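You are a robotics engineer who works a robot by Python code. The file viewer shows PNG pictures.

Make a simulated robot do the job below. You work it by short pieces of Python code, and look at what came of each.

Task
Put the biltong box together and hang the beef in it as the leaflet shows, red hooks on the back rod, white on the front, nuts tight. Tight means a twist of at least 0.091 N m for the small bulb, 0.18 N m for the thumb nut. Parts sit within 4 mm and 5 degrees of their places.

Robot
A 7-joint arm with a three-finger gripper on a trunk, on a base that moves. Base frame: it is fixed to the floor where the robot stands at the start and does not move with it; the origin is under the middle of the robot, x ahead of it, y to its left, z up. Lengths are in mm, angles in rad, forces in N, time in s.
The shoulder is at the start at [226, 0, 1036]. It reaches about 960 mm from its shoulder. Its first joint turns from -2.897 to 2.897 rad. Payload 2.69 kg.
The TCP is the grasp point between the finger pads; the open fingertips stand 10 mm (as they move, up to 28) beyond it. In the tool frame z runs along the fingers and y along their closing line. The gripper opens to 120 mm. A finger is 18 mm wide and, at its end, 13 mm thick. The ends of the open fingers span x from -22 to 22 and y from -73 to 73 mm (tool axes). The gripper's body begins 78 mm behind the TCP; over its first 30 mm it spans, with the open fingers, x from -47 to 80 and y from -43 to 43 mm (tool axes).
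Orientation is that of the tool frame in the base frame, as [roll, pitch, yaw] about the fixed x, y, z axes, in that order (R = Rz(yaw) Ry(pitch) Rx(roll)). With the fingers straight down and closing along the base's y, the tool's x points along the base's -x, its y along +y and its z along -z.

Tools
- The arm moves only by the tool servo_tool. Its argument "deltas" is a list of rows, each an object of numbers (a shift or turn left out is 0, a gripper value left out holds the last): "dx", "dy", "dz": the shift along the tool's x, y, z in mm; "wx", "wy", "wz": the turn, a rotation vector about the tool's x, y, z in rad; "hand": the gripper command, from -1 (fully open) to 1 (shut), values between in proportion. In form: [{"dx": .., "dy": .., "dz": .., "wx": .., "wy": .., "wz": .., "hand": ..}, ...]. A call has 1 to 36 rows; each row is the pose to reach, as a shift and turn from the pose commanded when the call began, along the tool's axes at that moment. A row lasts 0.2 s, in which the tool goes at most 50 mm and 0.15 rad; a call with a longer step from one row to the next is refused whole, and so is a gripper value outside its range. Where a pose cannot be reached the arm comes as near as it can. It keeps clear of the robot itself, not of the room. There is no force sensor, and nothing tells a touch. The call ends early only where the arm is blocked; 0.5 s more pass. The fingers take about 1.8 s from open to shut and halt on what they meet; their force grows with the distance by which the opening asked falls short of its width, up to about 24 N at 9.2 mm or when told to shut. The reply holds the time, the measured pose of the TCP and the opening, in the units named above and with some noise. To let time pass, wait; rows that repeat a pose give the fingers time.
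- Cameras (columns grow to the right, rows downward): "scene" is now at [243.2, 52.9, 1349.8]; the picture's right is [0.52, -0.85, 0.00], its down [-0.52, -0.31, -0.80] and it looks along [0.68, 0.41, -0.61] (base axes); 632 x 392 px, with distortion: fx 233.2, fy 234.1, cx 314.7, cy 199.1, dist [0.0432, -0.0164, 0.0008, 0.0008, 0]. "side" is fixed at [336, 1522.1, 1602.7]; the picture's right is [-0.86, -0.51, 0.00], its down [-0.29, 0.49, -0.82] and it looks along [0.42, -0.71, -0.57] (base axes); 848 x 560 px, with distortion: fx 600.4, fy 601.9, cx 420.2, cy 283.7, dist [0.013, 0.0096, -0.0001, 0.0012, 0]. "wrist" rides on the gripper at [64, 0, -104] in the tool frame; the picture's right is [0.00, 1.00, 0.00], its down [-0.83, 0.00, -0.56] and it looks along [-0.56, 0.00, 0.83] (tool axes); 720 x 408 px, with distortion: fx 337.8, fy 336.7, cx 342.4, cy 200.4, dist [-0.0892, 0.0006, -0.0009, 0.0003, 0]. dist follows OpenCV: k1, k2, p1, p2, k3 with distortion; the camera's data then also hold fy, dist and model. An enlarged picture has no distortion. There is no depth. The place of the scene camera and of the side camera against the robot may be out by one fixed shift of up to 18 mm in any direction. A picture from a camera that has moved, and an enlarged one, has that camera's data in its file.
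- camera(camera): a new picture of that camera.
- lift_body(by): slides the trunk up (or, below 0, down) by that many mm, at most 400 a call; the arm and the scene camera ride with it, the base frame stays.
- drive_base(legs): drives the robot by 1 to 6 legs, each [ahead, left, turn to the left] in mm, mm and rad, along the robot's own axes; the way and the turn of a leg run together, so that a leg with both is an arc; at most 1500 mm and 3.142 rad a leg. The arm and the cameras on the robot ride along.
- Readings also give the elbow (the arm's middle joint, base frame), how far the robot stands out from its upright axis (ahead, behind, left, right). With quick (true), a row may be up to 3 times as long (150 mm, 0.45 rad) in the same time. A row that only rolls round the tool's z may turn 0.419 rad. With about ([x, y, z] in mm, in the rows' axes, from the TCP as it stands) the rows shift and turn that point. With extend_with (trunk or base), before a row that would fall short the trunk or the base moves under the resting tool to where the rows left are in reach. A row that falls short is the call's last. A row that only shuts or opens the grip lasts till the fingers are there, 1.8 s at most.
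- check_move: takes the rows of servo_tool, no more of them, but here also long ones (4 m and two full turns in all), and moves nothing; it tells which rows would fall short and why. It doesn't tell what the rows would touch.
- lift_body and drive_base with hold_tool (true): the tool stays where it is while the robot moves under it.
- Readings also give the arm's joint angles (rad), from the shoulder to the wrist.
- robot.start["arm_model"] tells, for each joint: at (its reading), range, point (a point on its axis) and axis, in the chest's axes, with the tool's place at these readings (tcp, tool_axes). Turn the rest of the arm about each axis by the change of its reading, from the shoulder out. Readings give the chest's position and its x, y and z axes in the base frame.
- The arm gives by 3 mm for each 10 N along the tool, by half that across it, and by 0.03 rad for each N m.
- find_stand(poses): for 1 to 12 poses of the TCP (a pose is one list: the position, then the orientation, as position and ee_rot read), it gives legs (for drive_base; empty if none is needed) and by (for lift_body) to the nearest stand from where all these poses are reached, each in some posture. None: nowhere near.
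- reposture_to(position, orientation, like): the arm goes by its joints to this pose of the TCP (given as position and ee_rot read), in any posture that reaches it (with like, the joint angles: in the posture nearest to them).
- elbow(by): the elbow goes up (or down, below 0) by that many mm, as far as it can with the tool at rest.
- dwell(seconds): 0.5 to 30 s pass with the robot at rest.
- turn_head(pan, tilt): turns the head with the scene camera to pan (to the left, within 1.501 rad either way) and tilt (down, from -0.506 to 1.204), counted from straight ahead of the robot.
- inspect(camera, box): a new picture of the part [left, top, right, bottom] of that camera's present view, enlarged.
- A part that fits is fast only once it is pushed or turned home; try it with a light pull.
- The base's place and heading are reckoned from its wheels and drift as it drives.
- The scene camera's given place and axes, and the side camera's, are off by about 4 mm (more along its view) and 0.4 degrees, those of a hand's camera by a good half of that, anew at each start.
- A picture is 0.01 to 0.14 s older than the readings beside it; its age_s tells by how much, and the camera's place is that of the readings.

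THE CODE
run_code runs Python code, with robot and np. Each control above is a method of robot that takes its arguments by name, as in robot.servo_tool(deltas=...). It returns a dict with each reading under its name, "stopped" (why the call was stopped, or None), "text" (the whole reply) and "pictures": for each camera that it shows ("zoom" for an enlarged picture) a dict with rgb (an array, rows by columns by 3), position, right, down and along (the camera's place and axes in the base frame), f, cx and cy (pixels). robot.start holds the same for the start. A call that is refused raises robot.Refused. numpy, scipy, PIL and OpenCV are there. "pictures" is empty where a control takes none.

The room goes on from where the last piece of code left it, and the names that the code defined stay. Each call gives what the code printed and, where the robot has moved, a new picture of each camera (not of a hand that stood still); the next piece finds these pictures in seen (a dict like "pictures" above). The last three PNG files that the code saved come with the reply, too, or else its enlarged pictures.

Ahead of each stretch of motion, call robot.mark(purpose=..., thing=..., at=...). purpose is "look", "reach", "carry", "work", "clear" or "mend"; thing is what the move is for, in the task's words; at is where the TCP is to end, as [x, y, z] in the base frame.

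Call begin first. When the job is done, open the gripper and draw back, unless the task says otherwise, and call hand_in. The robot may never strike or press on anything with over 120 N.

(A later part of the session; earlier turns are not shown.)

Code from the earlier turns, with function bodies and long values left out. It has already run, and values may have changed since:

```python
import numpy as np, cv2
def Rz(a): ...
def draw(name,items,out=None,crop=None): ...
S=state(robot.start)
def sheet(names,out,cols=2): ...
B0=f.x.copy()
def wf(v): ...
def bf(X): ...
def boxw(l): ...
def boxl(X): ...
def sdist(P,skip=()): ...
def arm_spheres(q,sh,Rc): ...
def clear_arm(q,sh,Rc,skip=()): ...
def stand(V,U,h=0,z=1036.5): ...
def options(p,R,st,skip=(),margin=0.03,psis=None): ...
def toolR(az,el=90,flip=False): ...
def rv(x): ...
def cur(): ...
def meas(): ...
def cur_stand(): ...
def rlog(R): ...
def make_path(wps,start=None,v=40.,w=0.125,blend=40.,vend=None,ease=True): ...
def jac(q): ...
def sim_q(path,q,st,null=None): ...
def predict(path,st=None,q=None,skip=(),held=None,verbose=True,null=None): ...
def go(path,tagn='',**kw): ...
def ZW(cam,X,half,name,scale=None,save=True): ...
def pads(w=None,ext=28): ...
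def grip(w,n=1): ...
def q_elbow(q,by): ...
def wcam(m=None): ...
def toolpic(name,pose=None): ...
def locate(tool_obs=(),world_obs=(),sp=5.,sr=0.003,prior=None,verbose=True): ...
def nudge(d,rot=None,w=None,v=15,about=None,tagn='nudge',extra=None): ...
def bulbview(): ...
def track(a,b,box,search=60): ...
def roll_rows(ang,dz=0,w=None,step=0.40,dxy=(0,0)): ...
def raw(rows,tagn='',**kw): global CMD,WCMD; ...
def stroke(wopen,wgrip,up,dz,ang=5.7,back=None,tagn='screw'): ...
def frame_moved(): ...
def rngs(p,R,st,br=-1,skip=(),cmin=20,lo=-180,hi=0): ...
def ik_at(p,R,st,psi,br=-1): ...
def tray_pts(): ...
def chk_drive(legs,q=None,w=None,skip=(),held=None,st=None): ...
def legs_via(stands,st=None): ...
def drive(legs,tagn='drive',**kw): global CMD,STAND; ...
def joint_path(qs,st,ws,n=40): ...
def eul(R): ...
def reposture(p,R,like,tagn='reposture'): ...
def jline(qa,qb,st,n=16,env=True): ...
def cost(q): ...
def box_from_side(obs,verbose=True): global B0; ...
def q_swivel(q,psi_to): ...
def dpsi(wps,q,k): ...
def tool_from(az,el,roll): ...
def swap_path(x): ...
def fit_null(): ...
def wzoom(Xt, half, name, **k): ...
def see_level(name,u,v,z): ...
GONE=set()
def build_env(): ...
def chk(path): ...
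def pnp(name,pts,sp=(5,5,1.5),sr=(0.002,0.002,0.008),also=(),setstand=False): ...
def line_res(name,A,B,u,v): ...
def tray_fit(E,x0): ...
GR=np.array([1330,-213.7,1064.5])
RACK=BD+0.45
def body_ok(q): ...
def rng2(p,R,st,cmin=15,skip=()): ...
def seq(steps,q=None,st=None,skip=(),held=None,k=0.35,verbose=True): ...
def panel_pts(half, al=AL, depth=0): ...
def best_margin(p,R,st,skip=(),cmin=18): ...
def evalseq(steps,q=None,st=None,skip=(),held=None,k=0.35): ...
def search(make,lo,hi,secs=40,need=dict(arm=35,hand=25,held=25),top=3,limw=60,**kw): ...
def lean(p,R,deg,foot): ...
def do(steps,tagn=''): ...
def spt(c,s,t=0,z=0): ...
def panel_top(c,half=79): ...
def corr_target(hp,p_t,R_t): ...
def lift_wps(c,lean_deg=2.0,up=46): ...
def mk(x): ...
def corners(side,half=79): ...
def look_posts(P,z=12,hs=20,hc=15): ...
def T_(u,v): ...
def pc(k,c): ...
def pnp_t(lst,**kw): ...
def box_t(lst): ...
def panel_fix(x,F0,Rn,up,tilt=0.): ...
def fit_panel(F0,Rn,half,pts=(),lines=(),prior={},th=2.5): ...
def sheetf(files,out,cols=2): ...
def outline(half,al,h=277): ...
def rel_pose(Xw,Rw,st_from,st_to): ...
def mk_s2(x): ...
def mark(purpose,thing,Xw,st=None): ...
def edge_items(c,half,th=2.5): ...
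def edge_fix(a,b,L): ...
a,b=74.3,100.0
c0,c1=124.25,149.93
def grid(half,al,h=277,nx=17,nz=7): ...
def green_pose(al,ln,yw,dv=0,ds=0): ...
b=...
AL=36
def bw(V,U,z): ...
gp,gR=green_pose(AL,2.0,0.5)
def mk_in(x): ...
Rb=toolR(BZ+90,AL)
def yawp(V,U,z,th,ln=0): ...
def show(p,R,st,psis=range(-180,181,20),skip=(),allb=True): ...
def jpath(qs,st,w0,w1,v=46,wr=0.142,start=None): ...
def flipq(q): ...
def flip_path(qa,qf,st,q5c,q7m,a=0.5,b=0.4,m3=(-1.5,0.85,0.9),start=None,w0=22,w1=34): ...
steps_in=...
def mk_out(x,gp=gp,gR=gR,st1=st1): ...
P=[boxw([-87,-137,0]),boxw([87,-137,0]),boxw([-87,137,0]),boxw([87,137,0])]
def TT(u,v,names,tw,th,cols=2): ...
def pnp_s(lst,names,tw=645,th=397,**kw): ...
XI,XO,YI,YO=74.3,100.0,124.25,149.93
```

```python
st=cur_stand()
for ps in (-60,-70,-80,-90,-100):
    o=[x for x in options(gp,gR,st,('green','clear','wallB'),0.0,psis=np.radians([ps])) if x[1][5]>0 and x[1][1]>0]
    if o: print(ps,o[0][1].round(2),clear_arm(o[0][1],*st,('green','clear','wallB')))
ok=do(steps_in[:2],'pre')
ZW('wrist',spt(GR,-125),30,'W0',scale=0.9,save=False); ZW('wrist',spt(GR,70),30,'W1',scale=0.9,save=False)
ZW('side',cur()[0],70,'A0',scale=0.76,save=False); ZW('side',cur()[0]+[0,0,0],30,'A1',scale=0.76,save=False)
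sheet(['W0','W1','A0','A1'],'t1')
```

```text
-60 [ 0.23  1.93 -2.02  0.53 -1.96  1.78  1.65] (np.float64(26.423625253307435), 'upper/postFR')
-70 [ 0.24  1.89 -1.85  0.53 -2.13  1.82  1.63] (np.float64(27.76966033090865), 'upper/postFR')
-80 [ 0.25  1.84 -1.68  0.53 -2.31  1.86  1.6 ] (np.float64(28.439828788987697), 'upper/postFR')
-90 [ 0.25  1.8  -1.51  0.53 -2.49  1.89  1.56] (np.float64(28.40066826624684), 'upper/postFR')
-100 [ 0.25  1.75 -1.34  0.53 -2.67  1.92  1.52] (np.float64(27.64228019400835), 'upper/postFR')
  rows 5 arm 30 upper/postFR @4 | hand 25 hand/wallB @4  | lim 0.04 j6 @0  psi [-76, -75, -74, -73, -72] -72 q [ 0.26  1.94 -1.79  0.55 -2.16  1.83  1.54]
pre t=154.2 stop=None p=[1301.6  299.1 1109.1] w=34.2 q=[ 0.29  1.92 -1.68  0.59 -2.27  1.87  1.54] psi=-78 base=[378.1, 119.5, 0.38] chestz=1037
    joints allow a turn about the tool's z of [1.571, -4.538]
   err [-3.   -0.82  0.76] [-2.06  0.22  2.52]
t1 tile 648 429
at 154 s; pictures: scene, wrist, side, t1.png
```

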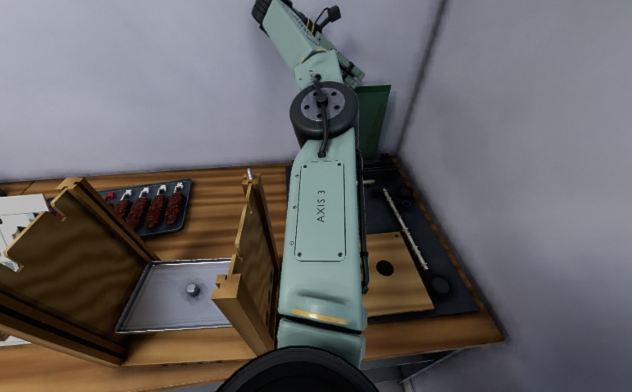

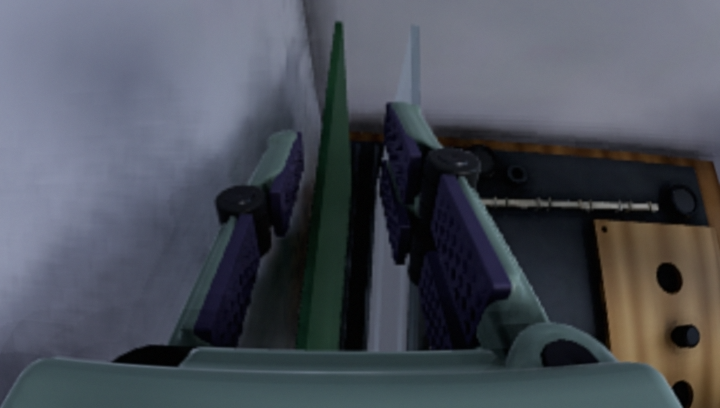

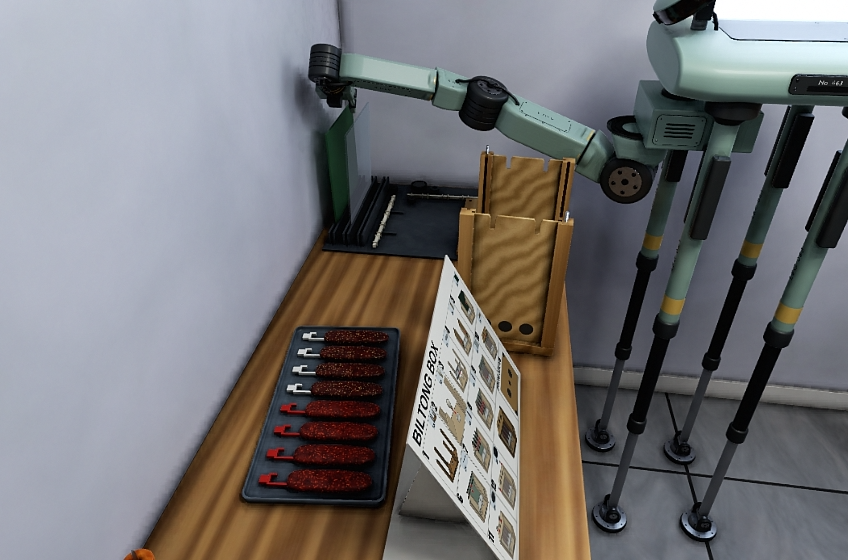

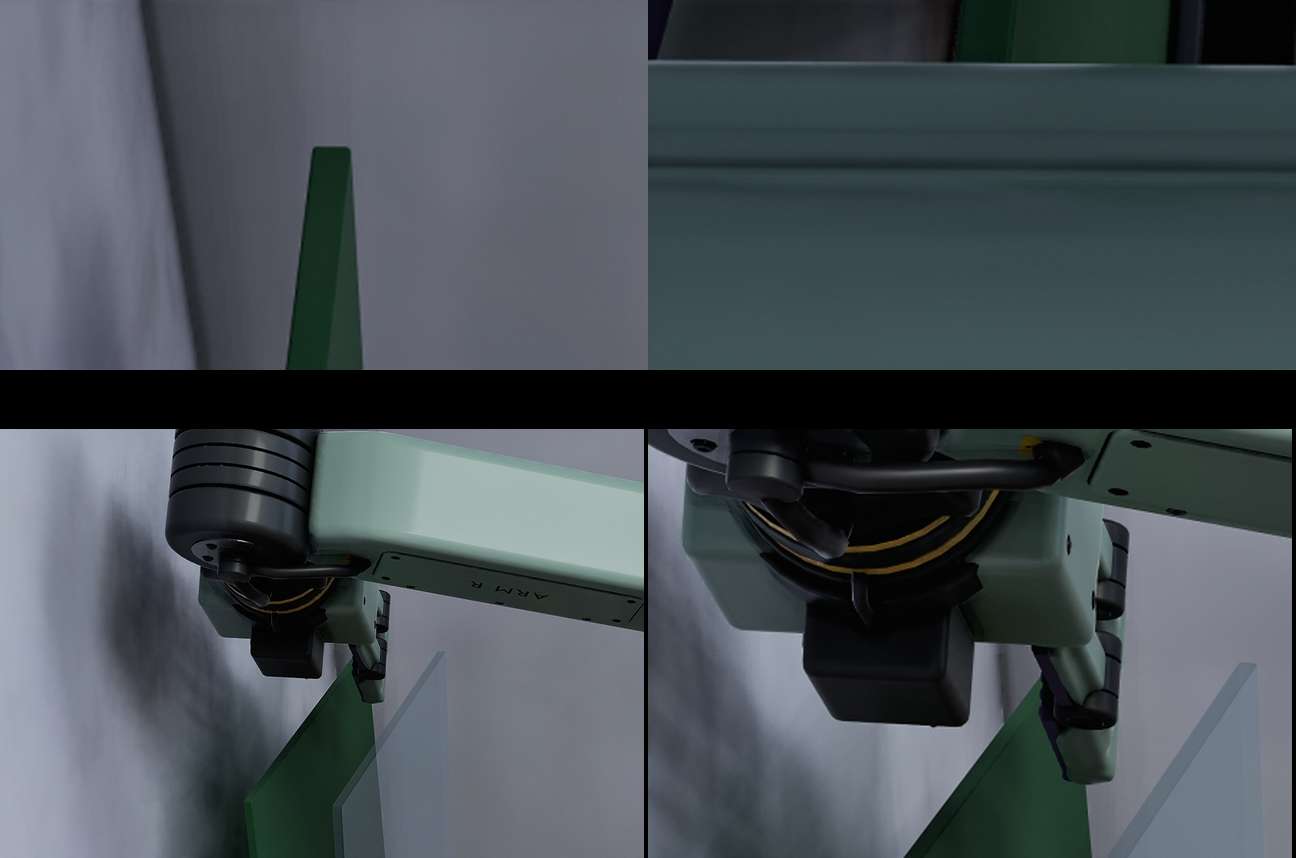

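```python
hp=meas()
A=see_level('W0',332,147,1064.5); Bn=see_level('W1',337,58,1064.5)
d=(Bn-A)/np.linalg.norm(Bn-A); cg=A+129*d
print('centre rel TCP',bf(cg),'model',bf(wf(GR)-hp[0]),'az',np.degrees(np.arctan2(d[1],d[0]))-90,RACK)
print('cmd-meas',bf(cur()[0]-hp[0]))
ZW('side',cur()[0]+[0,0,-10],30,'A1',scale=1.2,save=False); draw('A1',pads()+[([spt(GR,-129,t),spt(GR,129,t)],'red') for t in (-2.5,2.5)],out='t2')
```

```text
centre rel TCP [ 14.54  -2.27 -44.6 ] model [ 14.21  -0.4  -44.6 ] az 22.42663262885239 22.75
cmd-meas [ 3.09 -0.4  -0.76]
at 154 s; pictures: t2.png
```

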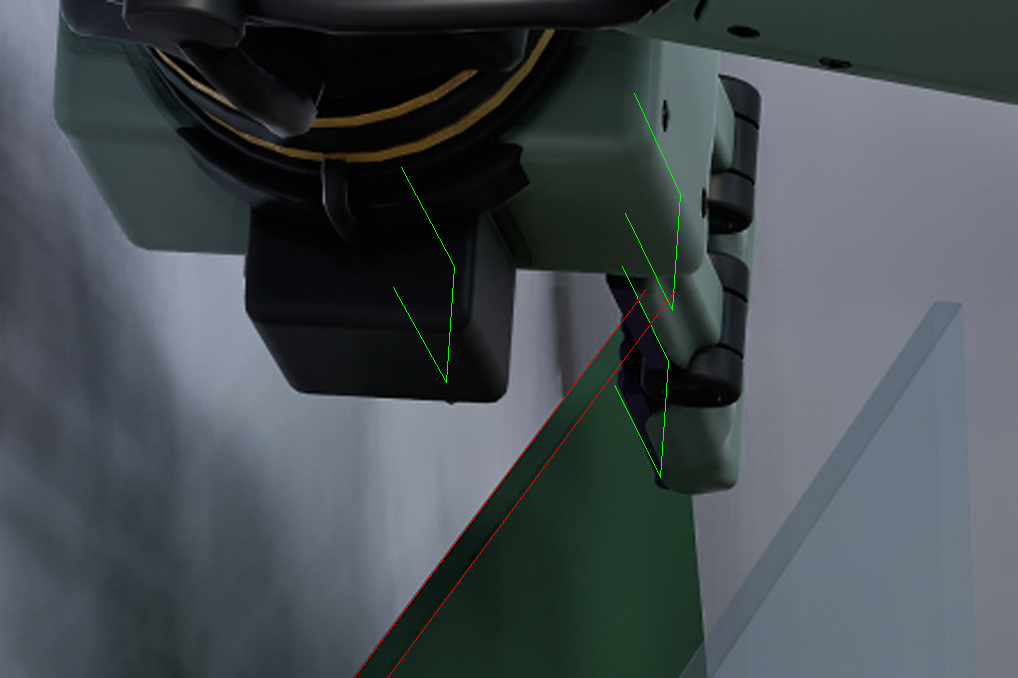

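```python
p,R=cur(); tg=p+bw(5.0,0,-42.3)
path=make_path([(p+bw(5.0,0,-10),rv([0,0,0.03])@gR,34),(tg,gR,34)],v=14,blend=6)+[(tg,gR,34)]
predict(path,skip=('green','clear'))
if chk(path): go(path,'down')
ZW('wrist',cur()[0]+gR[:,2]*10,90,'W0',scale=0.9,save=False); ZW('side',cur()[0]+[0,0,50],70,'A0',scale=0.76,save=False); sheet(['W0','A0'],'t1')
```

```text
rows 6 arm 18 wrist/wallB @5 | hand 15 hand/wallB @4  | lim 0.18 j6 @0  psi [-76, -75, -74, -72, -71, -71] -71 q [ 0.23  1.88 -1.85  0.48 -2.15  1.82  1.6 ]
down t=155.5 stop=None p=[1307.1  302.2 1065.9] w=34.2 q=[ 0.24  1.85 -1.71  0.5  -2.29  1.85  1.59] psi=-79 base=[378.1, 119.5, 0.38] chestz=1037
    joints allow a turn about the tool's z of [1.396, -4.538]
   err [-2.12  0.37 -0.14] [ 0.77  1.41 -2.48]
t1 tile 648 429
at 156 s; pictures: scene, wrist, side, t1.png
```

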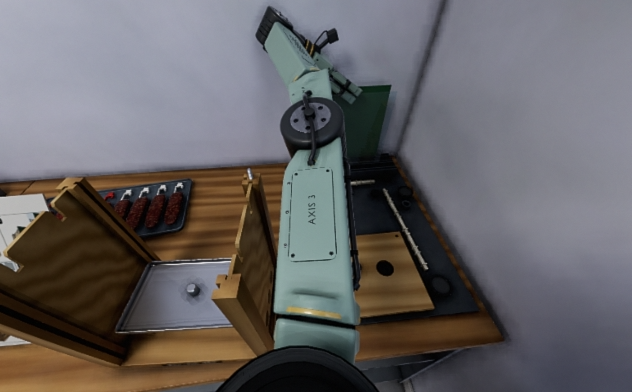

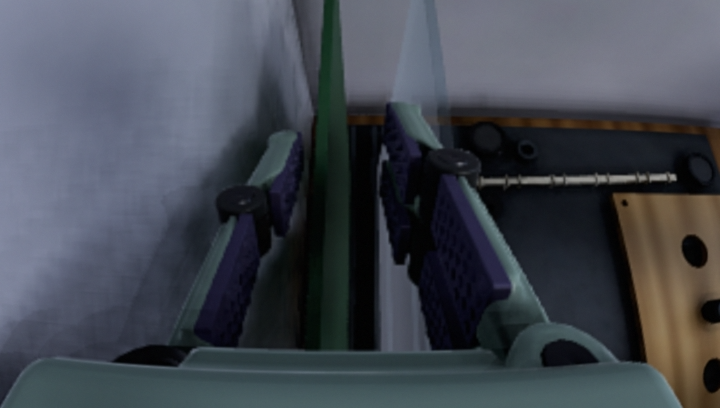

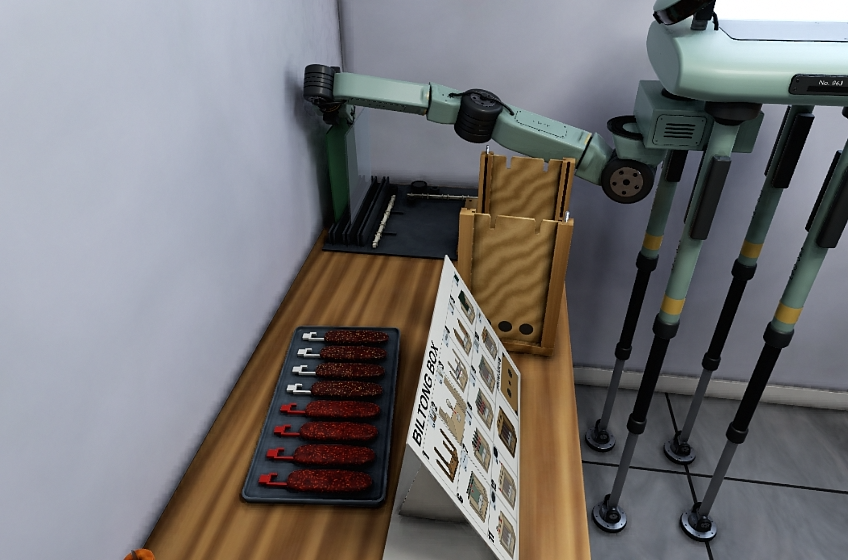

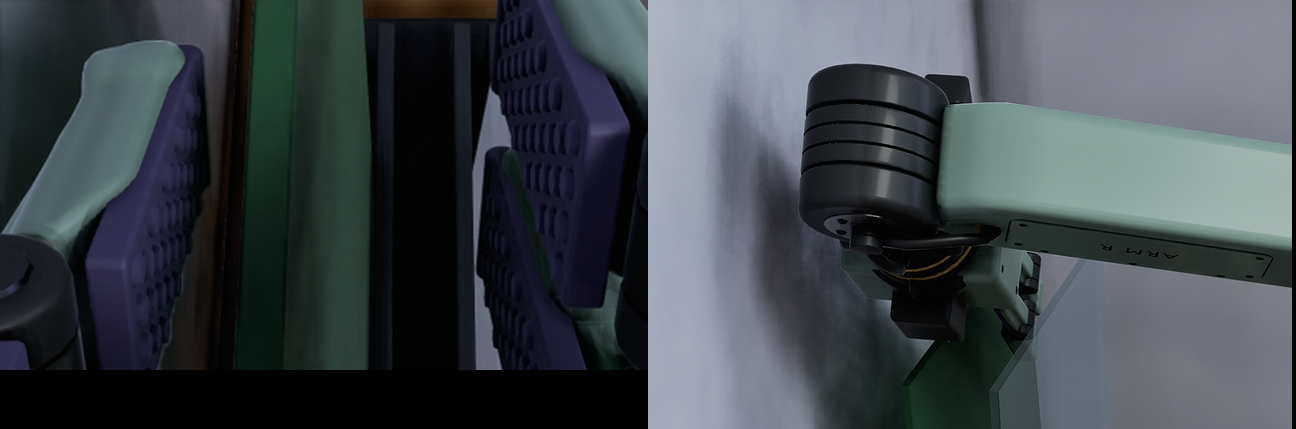

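```python
p,R=cur(); go([(p,R,0),(p,R,0)],'grip')
ZW('side',spt(GR,129,0,-5),30,'A0',scale=0.76,save=False); ZW('side',spt(GR,129,-30,-255),45,'A1',scale=0.76,save=False)
hp=meas(); it=[([hp[0]+hp[1]@x for x in np.array([[129,0,0],[-129,0,0],[-129,0,-277]])@toolR(0,AL)],'lime')]
for n in ['A0','A1']: draw(n,it,out=n+'d')
sheetf(['A0d','A1d'],'t1')
```

```text
grip t=156.7 stop=None p=[1307.   300.8 1066.6] w=5.4 q=[ 0.24  1.85 -1.71  0.5  -2.29  1.85  1.58] psi=-78 base=[378.1, 119.5, 0.38] chestz=1037
    joints allow a turn about the tool's z of [1.396, -4.538]
   err [-2.22 -1.03  0.56] [-2.79  5.09  0.05]
t1 tile 644 429
at 157 s; pictures: scene, wrist, side, t1.png
```

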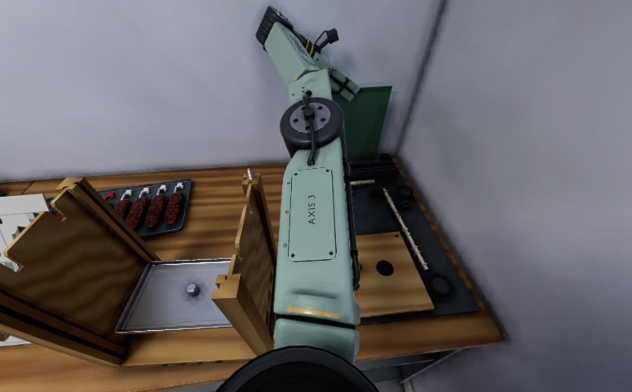

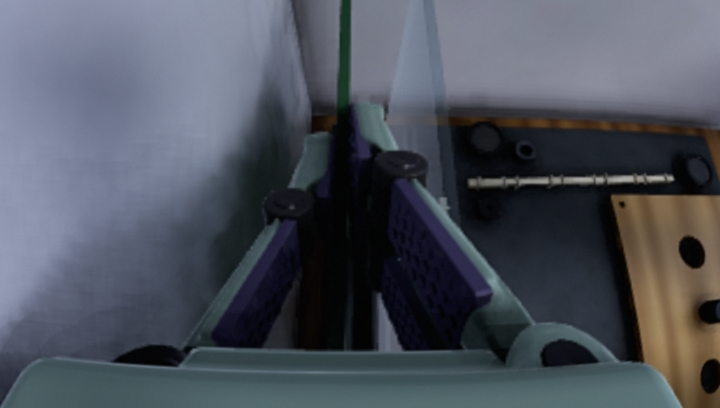

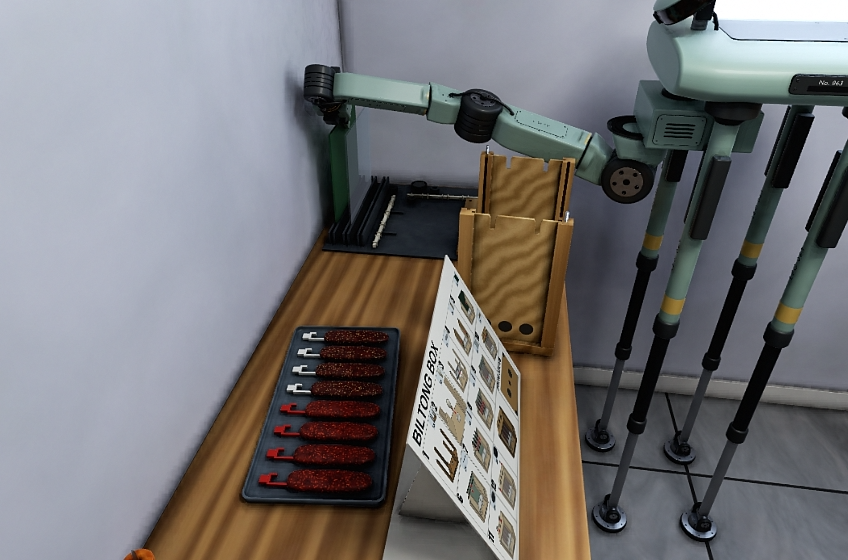

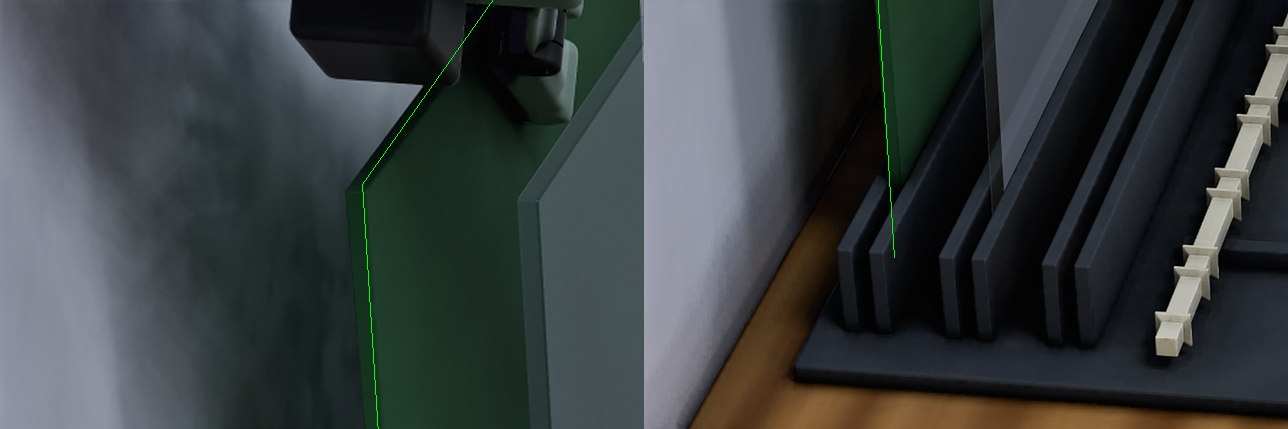

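```python
GONE.add('green'); build_env()
gp2,gR2=cur(); st1=cur_stand(); PG=grid(129,AL,nx=21,nz=5)
def mk_out(x,full=True):
    V2,U2,a0,b0,t0,a1,b1,z1,a2,b2,z2,a3,b3,z3=x
    u1,R1=lean(gp2+[0,0,50]+bw(-2,0,0),gR2,0.3,bw(GR[0],GR[1],830))
    hi,Rh=rel_pose(boxw([87,0,277+36]),Rb,st1,stand(V2,U2))
    s=[('h',PG,('rack',)),('m',[(gp2+[0,0,14]+bw(-0.5,0,0),gR2,0),(u1,R1,0),yawp(a0,b0,1130,t0,1.0),yawp(a1,b1,z1,35),yawp(a2,b2,z2,75),yawp(a3,b3,z3,125),(hi,Rh,0)],dict(blend=12,v=36))]
    return s+([('d',[(V2,U2)]),('h',None,()),('m',[(boxw([87,0,282]),Rb,0)]),('m',[(boxw([87,0,20]),Rb,0)],dict(v=30))] if full else [])
xb=search(lambda x:mk_out(x,False),[505,50,1312,-170,3,1270,-50,1150,1170,-30,1200,1070,-40,1330],[515,70,1330,-70,14,1315,40,1230,1260,70,1330,1200,100,1398],secs=70,need=dict(arm=35,hand=25,held=40),limw=100)
seq(mk_out(xb))
path=make_path(mk_out(xb)[1][1],**mk_out(xb)[1][2])
for pp,RR_,w in path[:14]:
    names,D=sdist(PG@RR_.T+pp,()); m=D.min(1); print(bf(pp).round(),{n:round(float(v)) for n,v in zip(names,m) if v<45})
```

```text
531 73.3 [ 510.   50. 1320. -140.   14. 1285.    5. 1150. 1195.   70. 1200. 1163.   55. 1390.] {'rows': 29.0, 'arm': 17.0, 'hand': 16.28, 'held': 19.07, 'short': 0.01, 'body': 0.0, 'lim': 0.03}
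531 73.4 [ 510.   54. 1323. -150.   12. 1282.   14. 1151. 1196.   54. 1200. 1126.  100. 1376.] {'rows': 29.0, 'arm': 16.21, 'hand': 16.3, 'held': 19.97, 'short': 0.0, 'body': 0.0, 'lim': 0.03}
531 73.5 [ 509.   53. 1325. -153.   12. 1283.   10. 1150. 1205.   70. 1200. 1156.   65. 1397.] {'rows': 29.0, 'arm': 15.69, 'hand': 16.29, 'held': 20.05, 'short': 0.01, 'body': 0.0, 'lim': 0.03}
  rows 29 arm 17 upper/postFR @1 | hand 16 hand/wallB @0 | held 19 clear @4 | lim 0.03 j2 @9  psi [-76, -71, -70, -79, -99, -122, -135, -137] -137 q [ 0.57  2.   -0.51  1.06 -0.98  1.85 -0.33]
  drive: arm 54 upper/postFR @4 | hand 288 finger/studBR @4 | held 17 studBR @9 | base 37 end shoulder [510.22  50.  ] 0.0
  rows 2 arm 62 upper/postFR @0 | hand 270 finger/studBR @1  | lim 0.20 j6 @0  psi [-135, -133] -133 q [ 0.64  1.93 -0.55  1.21 -0.94  1.78 -0.32]
  rows 11 arm 70 upper/postFR @0 | hand 35 hand/studBR @10  | lim 0.26 j6 @0  psi [-132, -131, -129, -128, -127, -126, -125, -124, -123, -122, -121] -121 q [ 0.96  1.44 -0.89  1.91 -1.01  1.41 -0.43]
[1323. -214. 1088.] {'bench': 31, 'wallB': 44, 'clear': 38, 'rack': -1}
[1320. -207. 1116.] {'wallB': 43, 'clear': 34, 'rack': 18}
[1320. -173. 1124.] {'wallB': 33, 'clear': 24, 'rack': 25}
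[1319. -138. 1130.] {'wallB': 23, 'clear': 21, 'rack': 32}
[1311. -104. 1135.] {'wallB': 21, 'clear': 19, 'rack': 37}
[1303.  -69. 1140.] {'wallB': 20, 'clear': 25, 'rack': 42}
[1294.  -35. 1144.] {'wallB': 19, 'clear': 33}
[1286.   -1. 1149.] {'wallB': 19}
[1272.   15. 1157.] {'wallB': 22}
[1256.   26. 1166.] {'wallB': 27}
[1240.   38. 1175.] {'wallB': 33}
[1224.   49. 1184.] {'wallB': 40}
[1208.   61. 1193.] {}
[1195.   69. 1205.] {}
at 157 s; pictures: none, as the robot has not moved
```

```python
for k in (0.35,0.15,0.0):
    o=sim_q(path,S['q'],st1,dict(k=k,pw=5,wts=np.ones(7)))
    print(k,[ '%d %s'%(lambda c:(c[0],c[1][:1]+c[1].split('/')[1][-3:]))(clear_arm(x[0],*st1,())) for x in o[:29:1]], max(x[1] for x in o), np.round(o[-1][0],2))
L,N,p_,R_=arm_spheres(S['q'],*st1); print(N); print(np.array([[*bf(x[:3]),x[3]] for x in L]).round() if np.shape(L)[1]==4 else L)
ZW('side',boxw([-87,-137,20]),60,'A0',scale=1.2)
```

```text
0.35 ['19 wllB', '16 utFR', '27 utFR', '31 utFR', '33 utFR', '35 utFR', '35 utFR', '34 utFR', '40 utFR', '47 utFR', '52 utFR', '57 utFR', '62 utFR', '64 utFR', '65 utFR', '66 utFR', '67 utFR', '66 utFR', '65 utFR', '64 utFR', '63 utFR', '62 utFR', '62 utFR', '61 utFR', '60 utFR', '59 utFR', '57 utFR', '57 utFR', '56 utFR'] 0.006607964261422538 [ 0.57  2.   -0.51  1.06 -0.98  1.85 -0.33]
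0.15 ['19 wllB', '16 utFR', '27 utFR', '31 utFR', '34 utFR', '35 utFR', '35 utFR', '34 utFR', '40 utFR', '46 utFR', '52 utFR', '58 utFR', '62 utFR', '64 utFR', '66 utFR', '67 utFR', '67 utFR', '67 utFR', '66 utFR', '65 utFR', '63 utFR', '63 utFR', '62 utFR', '61 utFR', '60 utFR', '57 utFR', '56 utFR', '54 utFR', '54 utFR'] 0.008421114696039737 [ 0.54  1.99 -0.47  1.06 -1.03  1.87 -0.32]
0.0 ['19 wllB', '16 utFR', '27 utFR', '31 utFR', '34 utFR', '35 utFR', '34 utFR', '34 utFR', '39 utFR', '45 utFR', '51 utFR', '56 utFR', '61 utFR', '64 utFR', '65 utFR', '67 utFR', '67 utFR', '67 utFR', '66 utFR', '65 utFR', '64 utFR', '63 utFR', '62 utFR', '61 utFR', '59 utFR', '57 utFR', '54 utFR', '52 utFR', '51 utFR'] 0.006035476383533118 [ 0.51  1.97 -0.43  1.06 -1.08  1.9  -0.3 ]
['upper', 'upper', 'upper', 'upper', 'upper', 'upper', 'upper', 'elbow', 'elbow', 'fore', 'fore', 'fore', 'fore', 'fore', 'fore', 'fore', 'fore', 'wrist']
[[ 620.  -27. 1037.   58.]
 [ 666.  -38. 1050.   58.]
 [ 713.  -50. 1064.   58.]
 [ 760.  -62. 1078.   58.]
 [ 806.  -73. 1092.   58.]
 [ 853.  -85. 1106.   58.]
 [ 900.  -97. 1119.   58.]
 [ 962.  -74. 1146.   60.]
 [ 969.  -80. 1117.   60.]
 [1026.  -81. 1147.   50.]
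 [1064.  -83. 1156.   50.]
 [1100.  -77. 1164.   42.]
 [1136.  -68. 1171.   42.]
 [1171.  -59. 1178.   42.]
 [1206.  -50. 1184.   42.]
 [1242.  -41. 1191.   42.]
 [1277.  -31. 1198.   42.]
 [1315.  -21. 1205.   45.]]
at 157 s; pictures: A0.png
```

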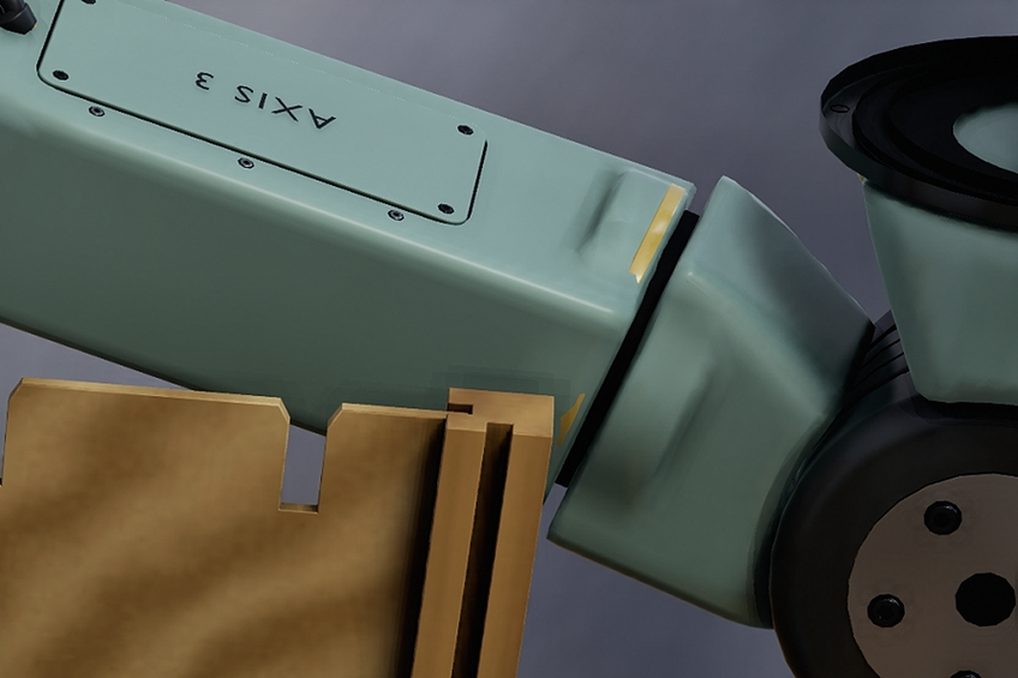

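```python
V2,U2,a0,b0,t0,a1,b1,z1,a2,b2,z2,a3,b3,z3=xb
u1,R1=lean(gp2+[0,0,44]+bw(-1.5,0,0),gR2,1.0,bw(GR[0],GR[1],830))
hi,Rh=rel_pose(boxw([87,0,277+36]),Rb,st1,stand(V2,U2))
steps=[('h',PG,('rack',)),('m',[(gp2+[0,0,14]+bw(-1.2,0,0),gR2,0),(u1,R1,0),yawp(1319,-185,1124,7,2.0),yawp(a0,b0,1132,t0,1.0),yawp(a1,b1,z1+6,35),yawp(a2,b2,z2+10,75),yawp(a3,b3-15,z3-10,125),(hi,Rh,0)],dict(blend=10,v=32))]
path=make_path(steps[1][1],**steps[1][2]); o=sim_q(path,S['q'],st1,dict(k=0.15,pw=5,wts=np.ones(7)))
for (pp,RR_,w),x in list(zip(path,o))[:10]:
    names,D=sdist(PG@RR_.T+pp,()); m=D.min(1); print(bf(pp).round(),{n:round(float(v)) for n,v in zip(names,m) if v<45},clear_arm(x[0],*st1,()),x[0][3].round(2))
e=evalseq(steps); print(e)
mark('carry','green back panel',boxw([87,0,-2]))
if e['short']<0.5 and e['arm']>17 and e['held']>16: do(steps,'out')
```

```text
[1322. -214. 1086.] {'bench': 29, 'wallB': 45, 'clear': 37, 'rack': -2} (np.float64(20.83443222502828), 'wrist/wallB') 0.44
[1318. -208. 1112.] {'wallB': 43, 'clear': 32, 'rack': 14} (np.float64(24.451812424900226), 'upper/postFR') 0.47
[1319. -180. 1125.] {'wallB': 33, 'clear': 23, 'rack': 26} (np.float64(29.470458933218623), 'upper/postFR') 0.64
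[1320. -149. 1130.] {'wallB': 25, 'clear': 22, 'rack': 32} (np.float64(30.704559406575385), 'upper/postFR') 0.74
[1315. -119. 1136.] {'wallB': 22, 'clear': 19, 'rack': 37} (np.float64(32.83693858121859), 'upper/postFR') 0.86
[1307.  -89. 1141.] {'wallB': 21, 'clear': 21, 'rack': 42} (np.float64(34.42857946208481), 'upper/postFR') 0.96
[1300.  -58. 1146.] {'wallB': 20, 'clear': 27} (np.float64(34.9524616072172), 'upper/postFR') 1.05
[1293.  -28. 1151.] {'wallB': 19, 'clear': 37} (np.float64(34.70502451117777), 'upper/postFR') 1.11
[1285.    1. 1156.] {'wallB': 20} (np.float64(34.27698948795633), 'upper/postFR') 1.17
[1270.   16. 1165.] {'wallB': 22} (np.float64(40.44382111904382), 'upper/postFR') 1.3
{'rows': 30, 'arm': np.float64(21.003720560930603), 'hand': np.float64(17.47503480173171), 'held': np.float64(19.251046424906285), 'short': np.float64(0.0056832491926213065), 'body': 0, 'lim': np.float64(0.025176424079728754), 'q': array([ 0.58,  2.  , -0.52,  1.06, -0.97,  1.84, -0.34]), 'st': (array([ 583.55,  210.63, 1036.7 ]), array([[ 0.93, -0.37,  0.  ],
       [ 0.37,  0.93,  0.  ],
       [ 0.  ,  0.  ,  1.  ]]))}
  rows 30 arm 21 wrist/wallB @0 | hand 17 hand/wallB @0 | held 19 clear @4 | lim 0.03 j2 @10  psi [-76, -70, -71, -88, -118, -135] -136 q [ 0.58  2.   -0.52  1.06 -0.97  1.84 -0.34]
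out t=163.2 stop=None p=[ 943.8  472.5 1398.1] w=5.4 q=[ 0.5   1.97 -0.41  1.07 -1.1   1.91 -0.29] psi=-146 base=[378.1, 119.5, 0.38] chestz=1037
    joints allow a turn about the tool's z of [3.491, -2.618]
   err [-1.27  0.43  0.28] [ 3.61 -2.88  0.08]
at 163 s; pictures: scene, wrist, side
```

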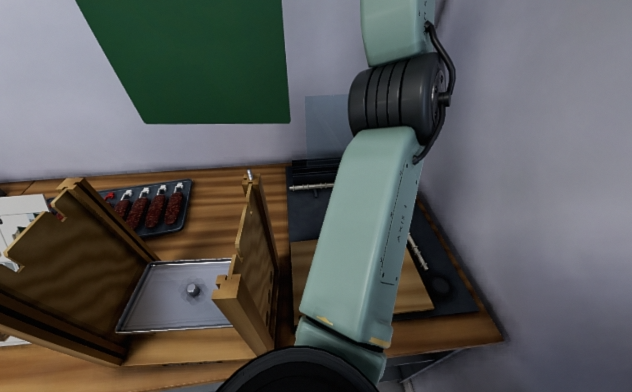

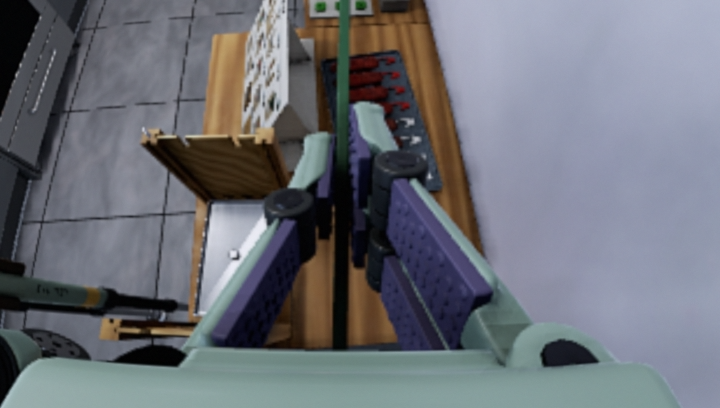

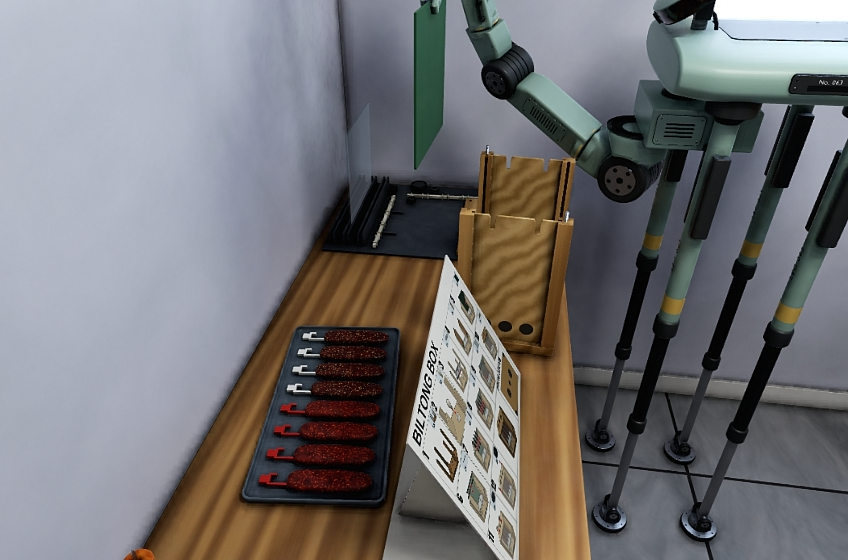

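```python
hp=meas(); OL=np.array([[129,0,0],[-129,0,0],[-129,0,-277],[129,0,-277],[129,0,0]])@toolR(0,AL); W_=OL@hp[1].T+hp[0]
print([boxl(x).round(1) for x in W_[2:4]])
ZW('side',W_[2],30,'A0',scale=0.76,save=False); ZW('side',W_[3],30,'A1',scale=0.76,save=False); ZW('scene',W_[2],20,'B0',scale=1.02,save=False); ZW('scene',W_[3],20,'B1',scale=1.02,save=False)
for n in ['A0','A1','B0','B1']: draw(n,[(list(W_),'red')],out=n+'d')
sheetf(['A0d','A1d','B0d','B1d'],'t1')
seq([('h',PG,()),('d',[(510,50)]),('h',None,()),('m',[(boxw([87,0,282]),Rb,0)]),('m',[(boxw([87,0,-2]),Rb,0)],dict(v=30))],k=0.1)
```

```text
[array([ 202.1, -200. ,   36.2]), array([203.9,  58. ,  36.8])]
t1 tile 645 429
  drive: arm 42 upper/postFR @7 | hand 290 finger/studBR @4 | held 18 studBR @9 | base 36 end shoulder [510.  50.] 0.0
  rows 2 arm 45 upper/postFR @0 | hand 270 finger/studBR @1  | lim 0.12 j6 @0  psi [-145, -144] -144 q [ 0.54  1.88 -0.43  1.21 -1.08  1.86 -0.27]
  rows 11 arm 50 upper/postFR @0 | hand 18 hand/studBR @10  | lim 0.17 j6 @0  psi [-143, -142, -141, -140, -140, -139, -138, -138, -137, -137, -137] -137 q [ 0.83  1.24 -0.73  1.94 -1.2   1.59 -0.35]
at 163 s; pictures: t1.png
```

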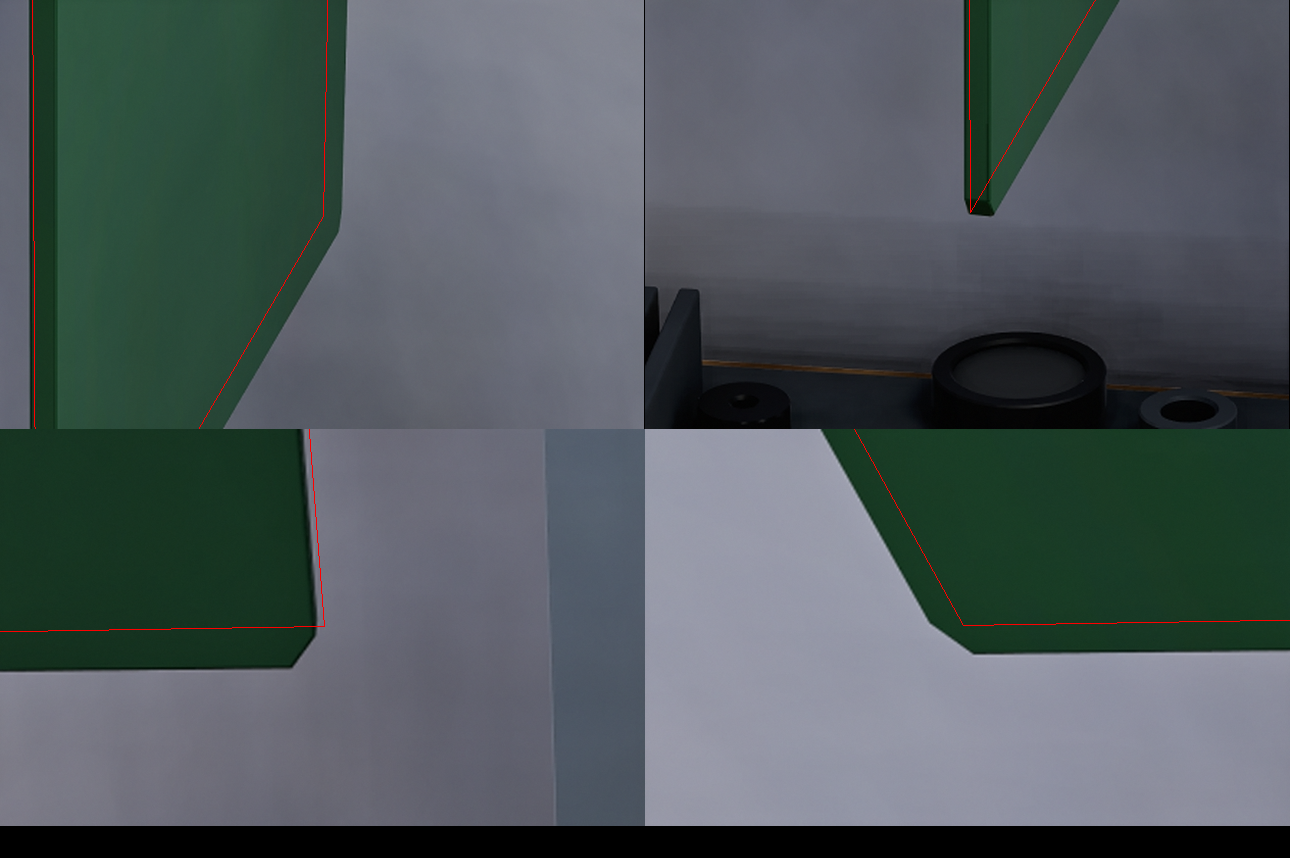

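```python
do.held=PG; do.skip=()
do([('d',[(512,48)])])
def cornersB(s): return [boxw([s*87,t*129,0]) for t in (-1,1)]
look_posts(cornersB(1),z=14,hs=30,hc=18)
```

```text
drive: arm 43 upper/postFR @8 | hand 290 finger/studBR @4 | held 18 studBR @9 | base 36 end shoulder [512.  48.] 0.0
drive t=164.9 stop=None p=[ 813.2  501.9 1397.4] w=5.4 q=[ 0.5   1.97 -0.41  1.07 -1.1   1.91 -0.29] psi=-145 base=[253.1, 145.2, 0.394] chestz=1036
   shoulder [ 513.73   46.75 1036.2 ] heading 0.1
t1 tile 645 429
at 165 s; pictures: scene, wrist, side, t1.png
```

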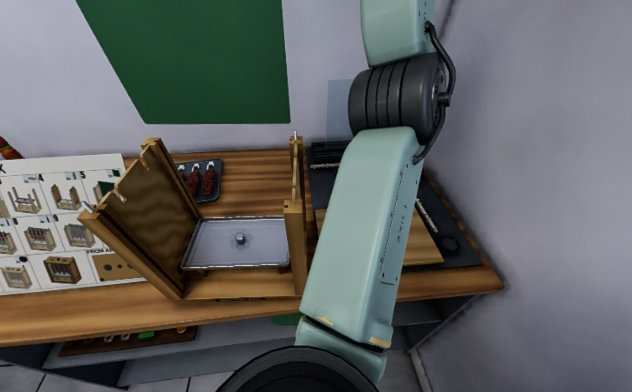

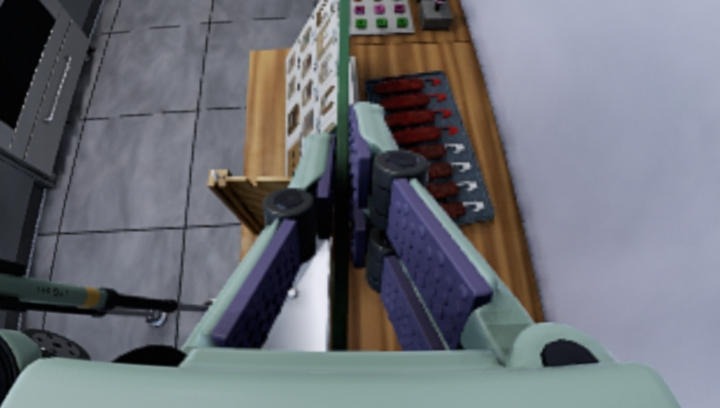

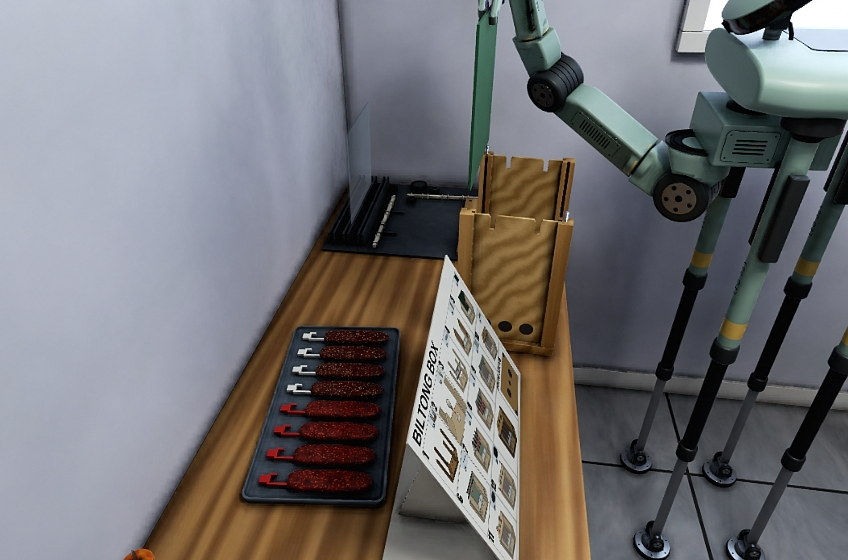

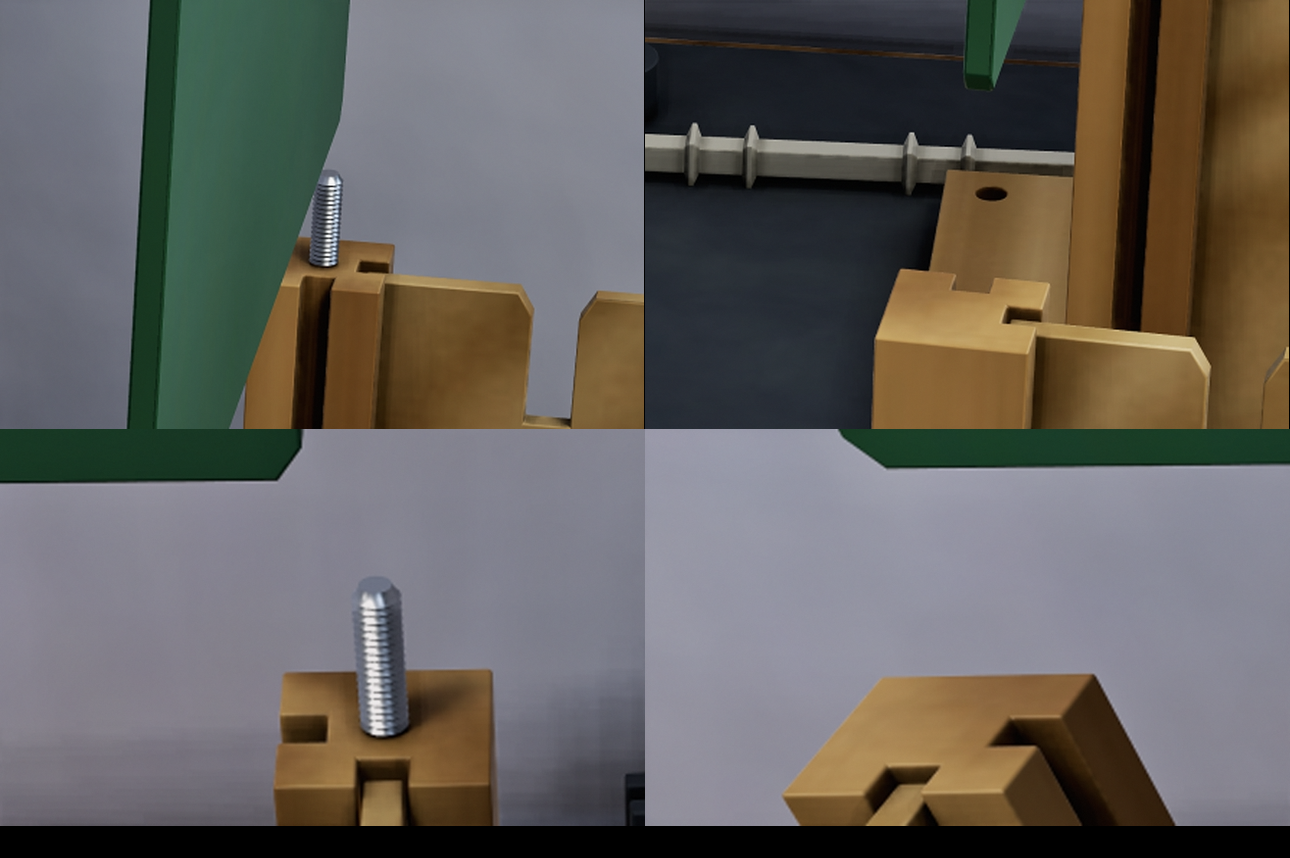

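```python
NS=['A0','A1','B0','B1']
def pnp2(side,scene):
    pts=lambda L:[(boxw([*X,0]),*T_(u,v)[1:],T_(u,v)[0]) for X,u,v in L]
    if side: pnp('A0',pts(side),sp=(1,1,1),sr=(0.001,0.001,0.001),also=('A1',))
    if scene: pnp('B0',pts(scene),also=('B1',))
pnp2([((XI,-YO),394,244),((XI,-YI),383,293),((90.2,-YI),301,288),((83.9,-YI),331,290),((XO,YI),901,269),((XI,YI),1048,283),((XI,YO),1032,354),((XO,YO),877,338),((90.2,YI),955,274),((83.9,YI),994,278)],
     [((XO,-YI),285,673),((XO,-YO),491,670),((XI,-YO),495,783),((XI,-YI),276,787),((XO,YO),884,678),((XO,YI),1092,674),((XI,YI),1006,793),((XI,YO),783,797)])
F0=boxw([87.14,0,0]); Rn=Rz(B0[3]+np.pi/2); h=129.2
NB,NF=((h,-2.5,0),(h,-2.5,270)),((h,2.5,0),(h,2.5,270)); FF=((-h,2.5,0),(-h,2.5,270))
x=fit_panel(F0,Rn,h,pts=[((-h,2.5,4),342,105),((-h+3,2.5,0),340,120),((h,-2.5,4),965,72),((h,2.5,4),992,74),((h-3,-2.5,0),966,89),((h-3,2.5,0),991,90),
   ((-h,2.5,4),302,446),((-h+3,2.5,0),277,480),((h,2.5,4),843,437),((h-3,2.5,0),887,468)],lines=[(*NB,150,2),(*NB,128,425),(*NF,179,2),(*NF,156,425),(*FF,350,2)])
print(rlog(Rn.T@meas()[1]@Rb.T@Rn)*1000, boxl(meas()[0]))
```

```text
pnp [ 0.56  0.64 -0.08] [ 0.01 -0.42 -0.55] res px 4.2
  pnp [-0.72  0.06  0.67] [-1.31 -0.36 -2.31] res px 3.4
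panel: off (along,normal,up) [-0.83 -0.59 34.61] rot mrad [-9.31 -6.08 -1.75] sd [0.08 0.1  0.08] [1.77 0.61 0.73] res 7.0
  corners [array([-0.83, -0.37, 33.83]), array([-0.83, -0.81, 35.4 ])]
[-3.85 -4.54 -1.03] [ 87.43  -2.38 312.78]
at 165 s; pictures: none, as the robot has not moved
```

```python
x[3]=-0.007
pt,Rt=panel_fix(x,F0,Rn,4.0)
path=make_path([(pt+[0,0,16],Rt,0),(pt,Rt,0)],v=11,blend=8); path.append(path[-1])
if chk(path): go(path,'align')
look_posts(cornersB(1),z=4,hs=22,hc=15)
```

```text
align t=166.4 stop=None p=[ 813.9  505.5 1367. ] w=5.4 q=[ 0.56  1.89 -0.47  1.2  -1.04  1.84 -0.27] psi=-141 base=[252.7, 145.3, 0.394] chestz=1037
    joints allow a turn about the tool's z of [3.491, -2.793]
   err [0.21 0.78 0.21] [-4.92 -0.86 -3.07]
t1 tile 645 429
at 166 s; pictures: scene, wrist, side, t1.png
```

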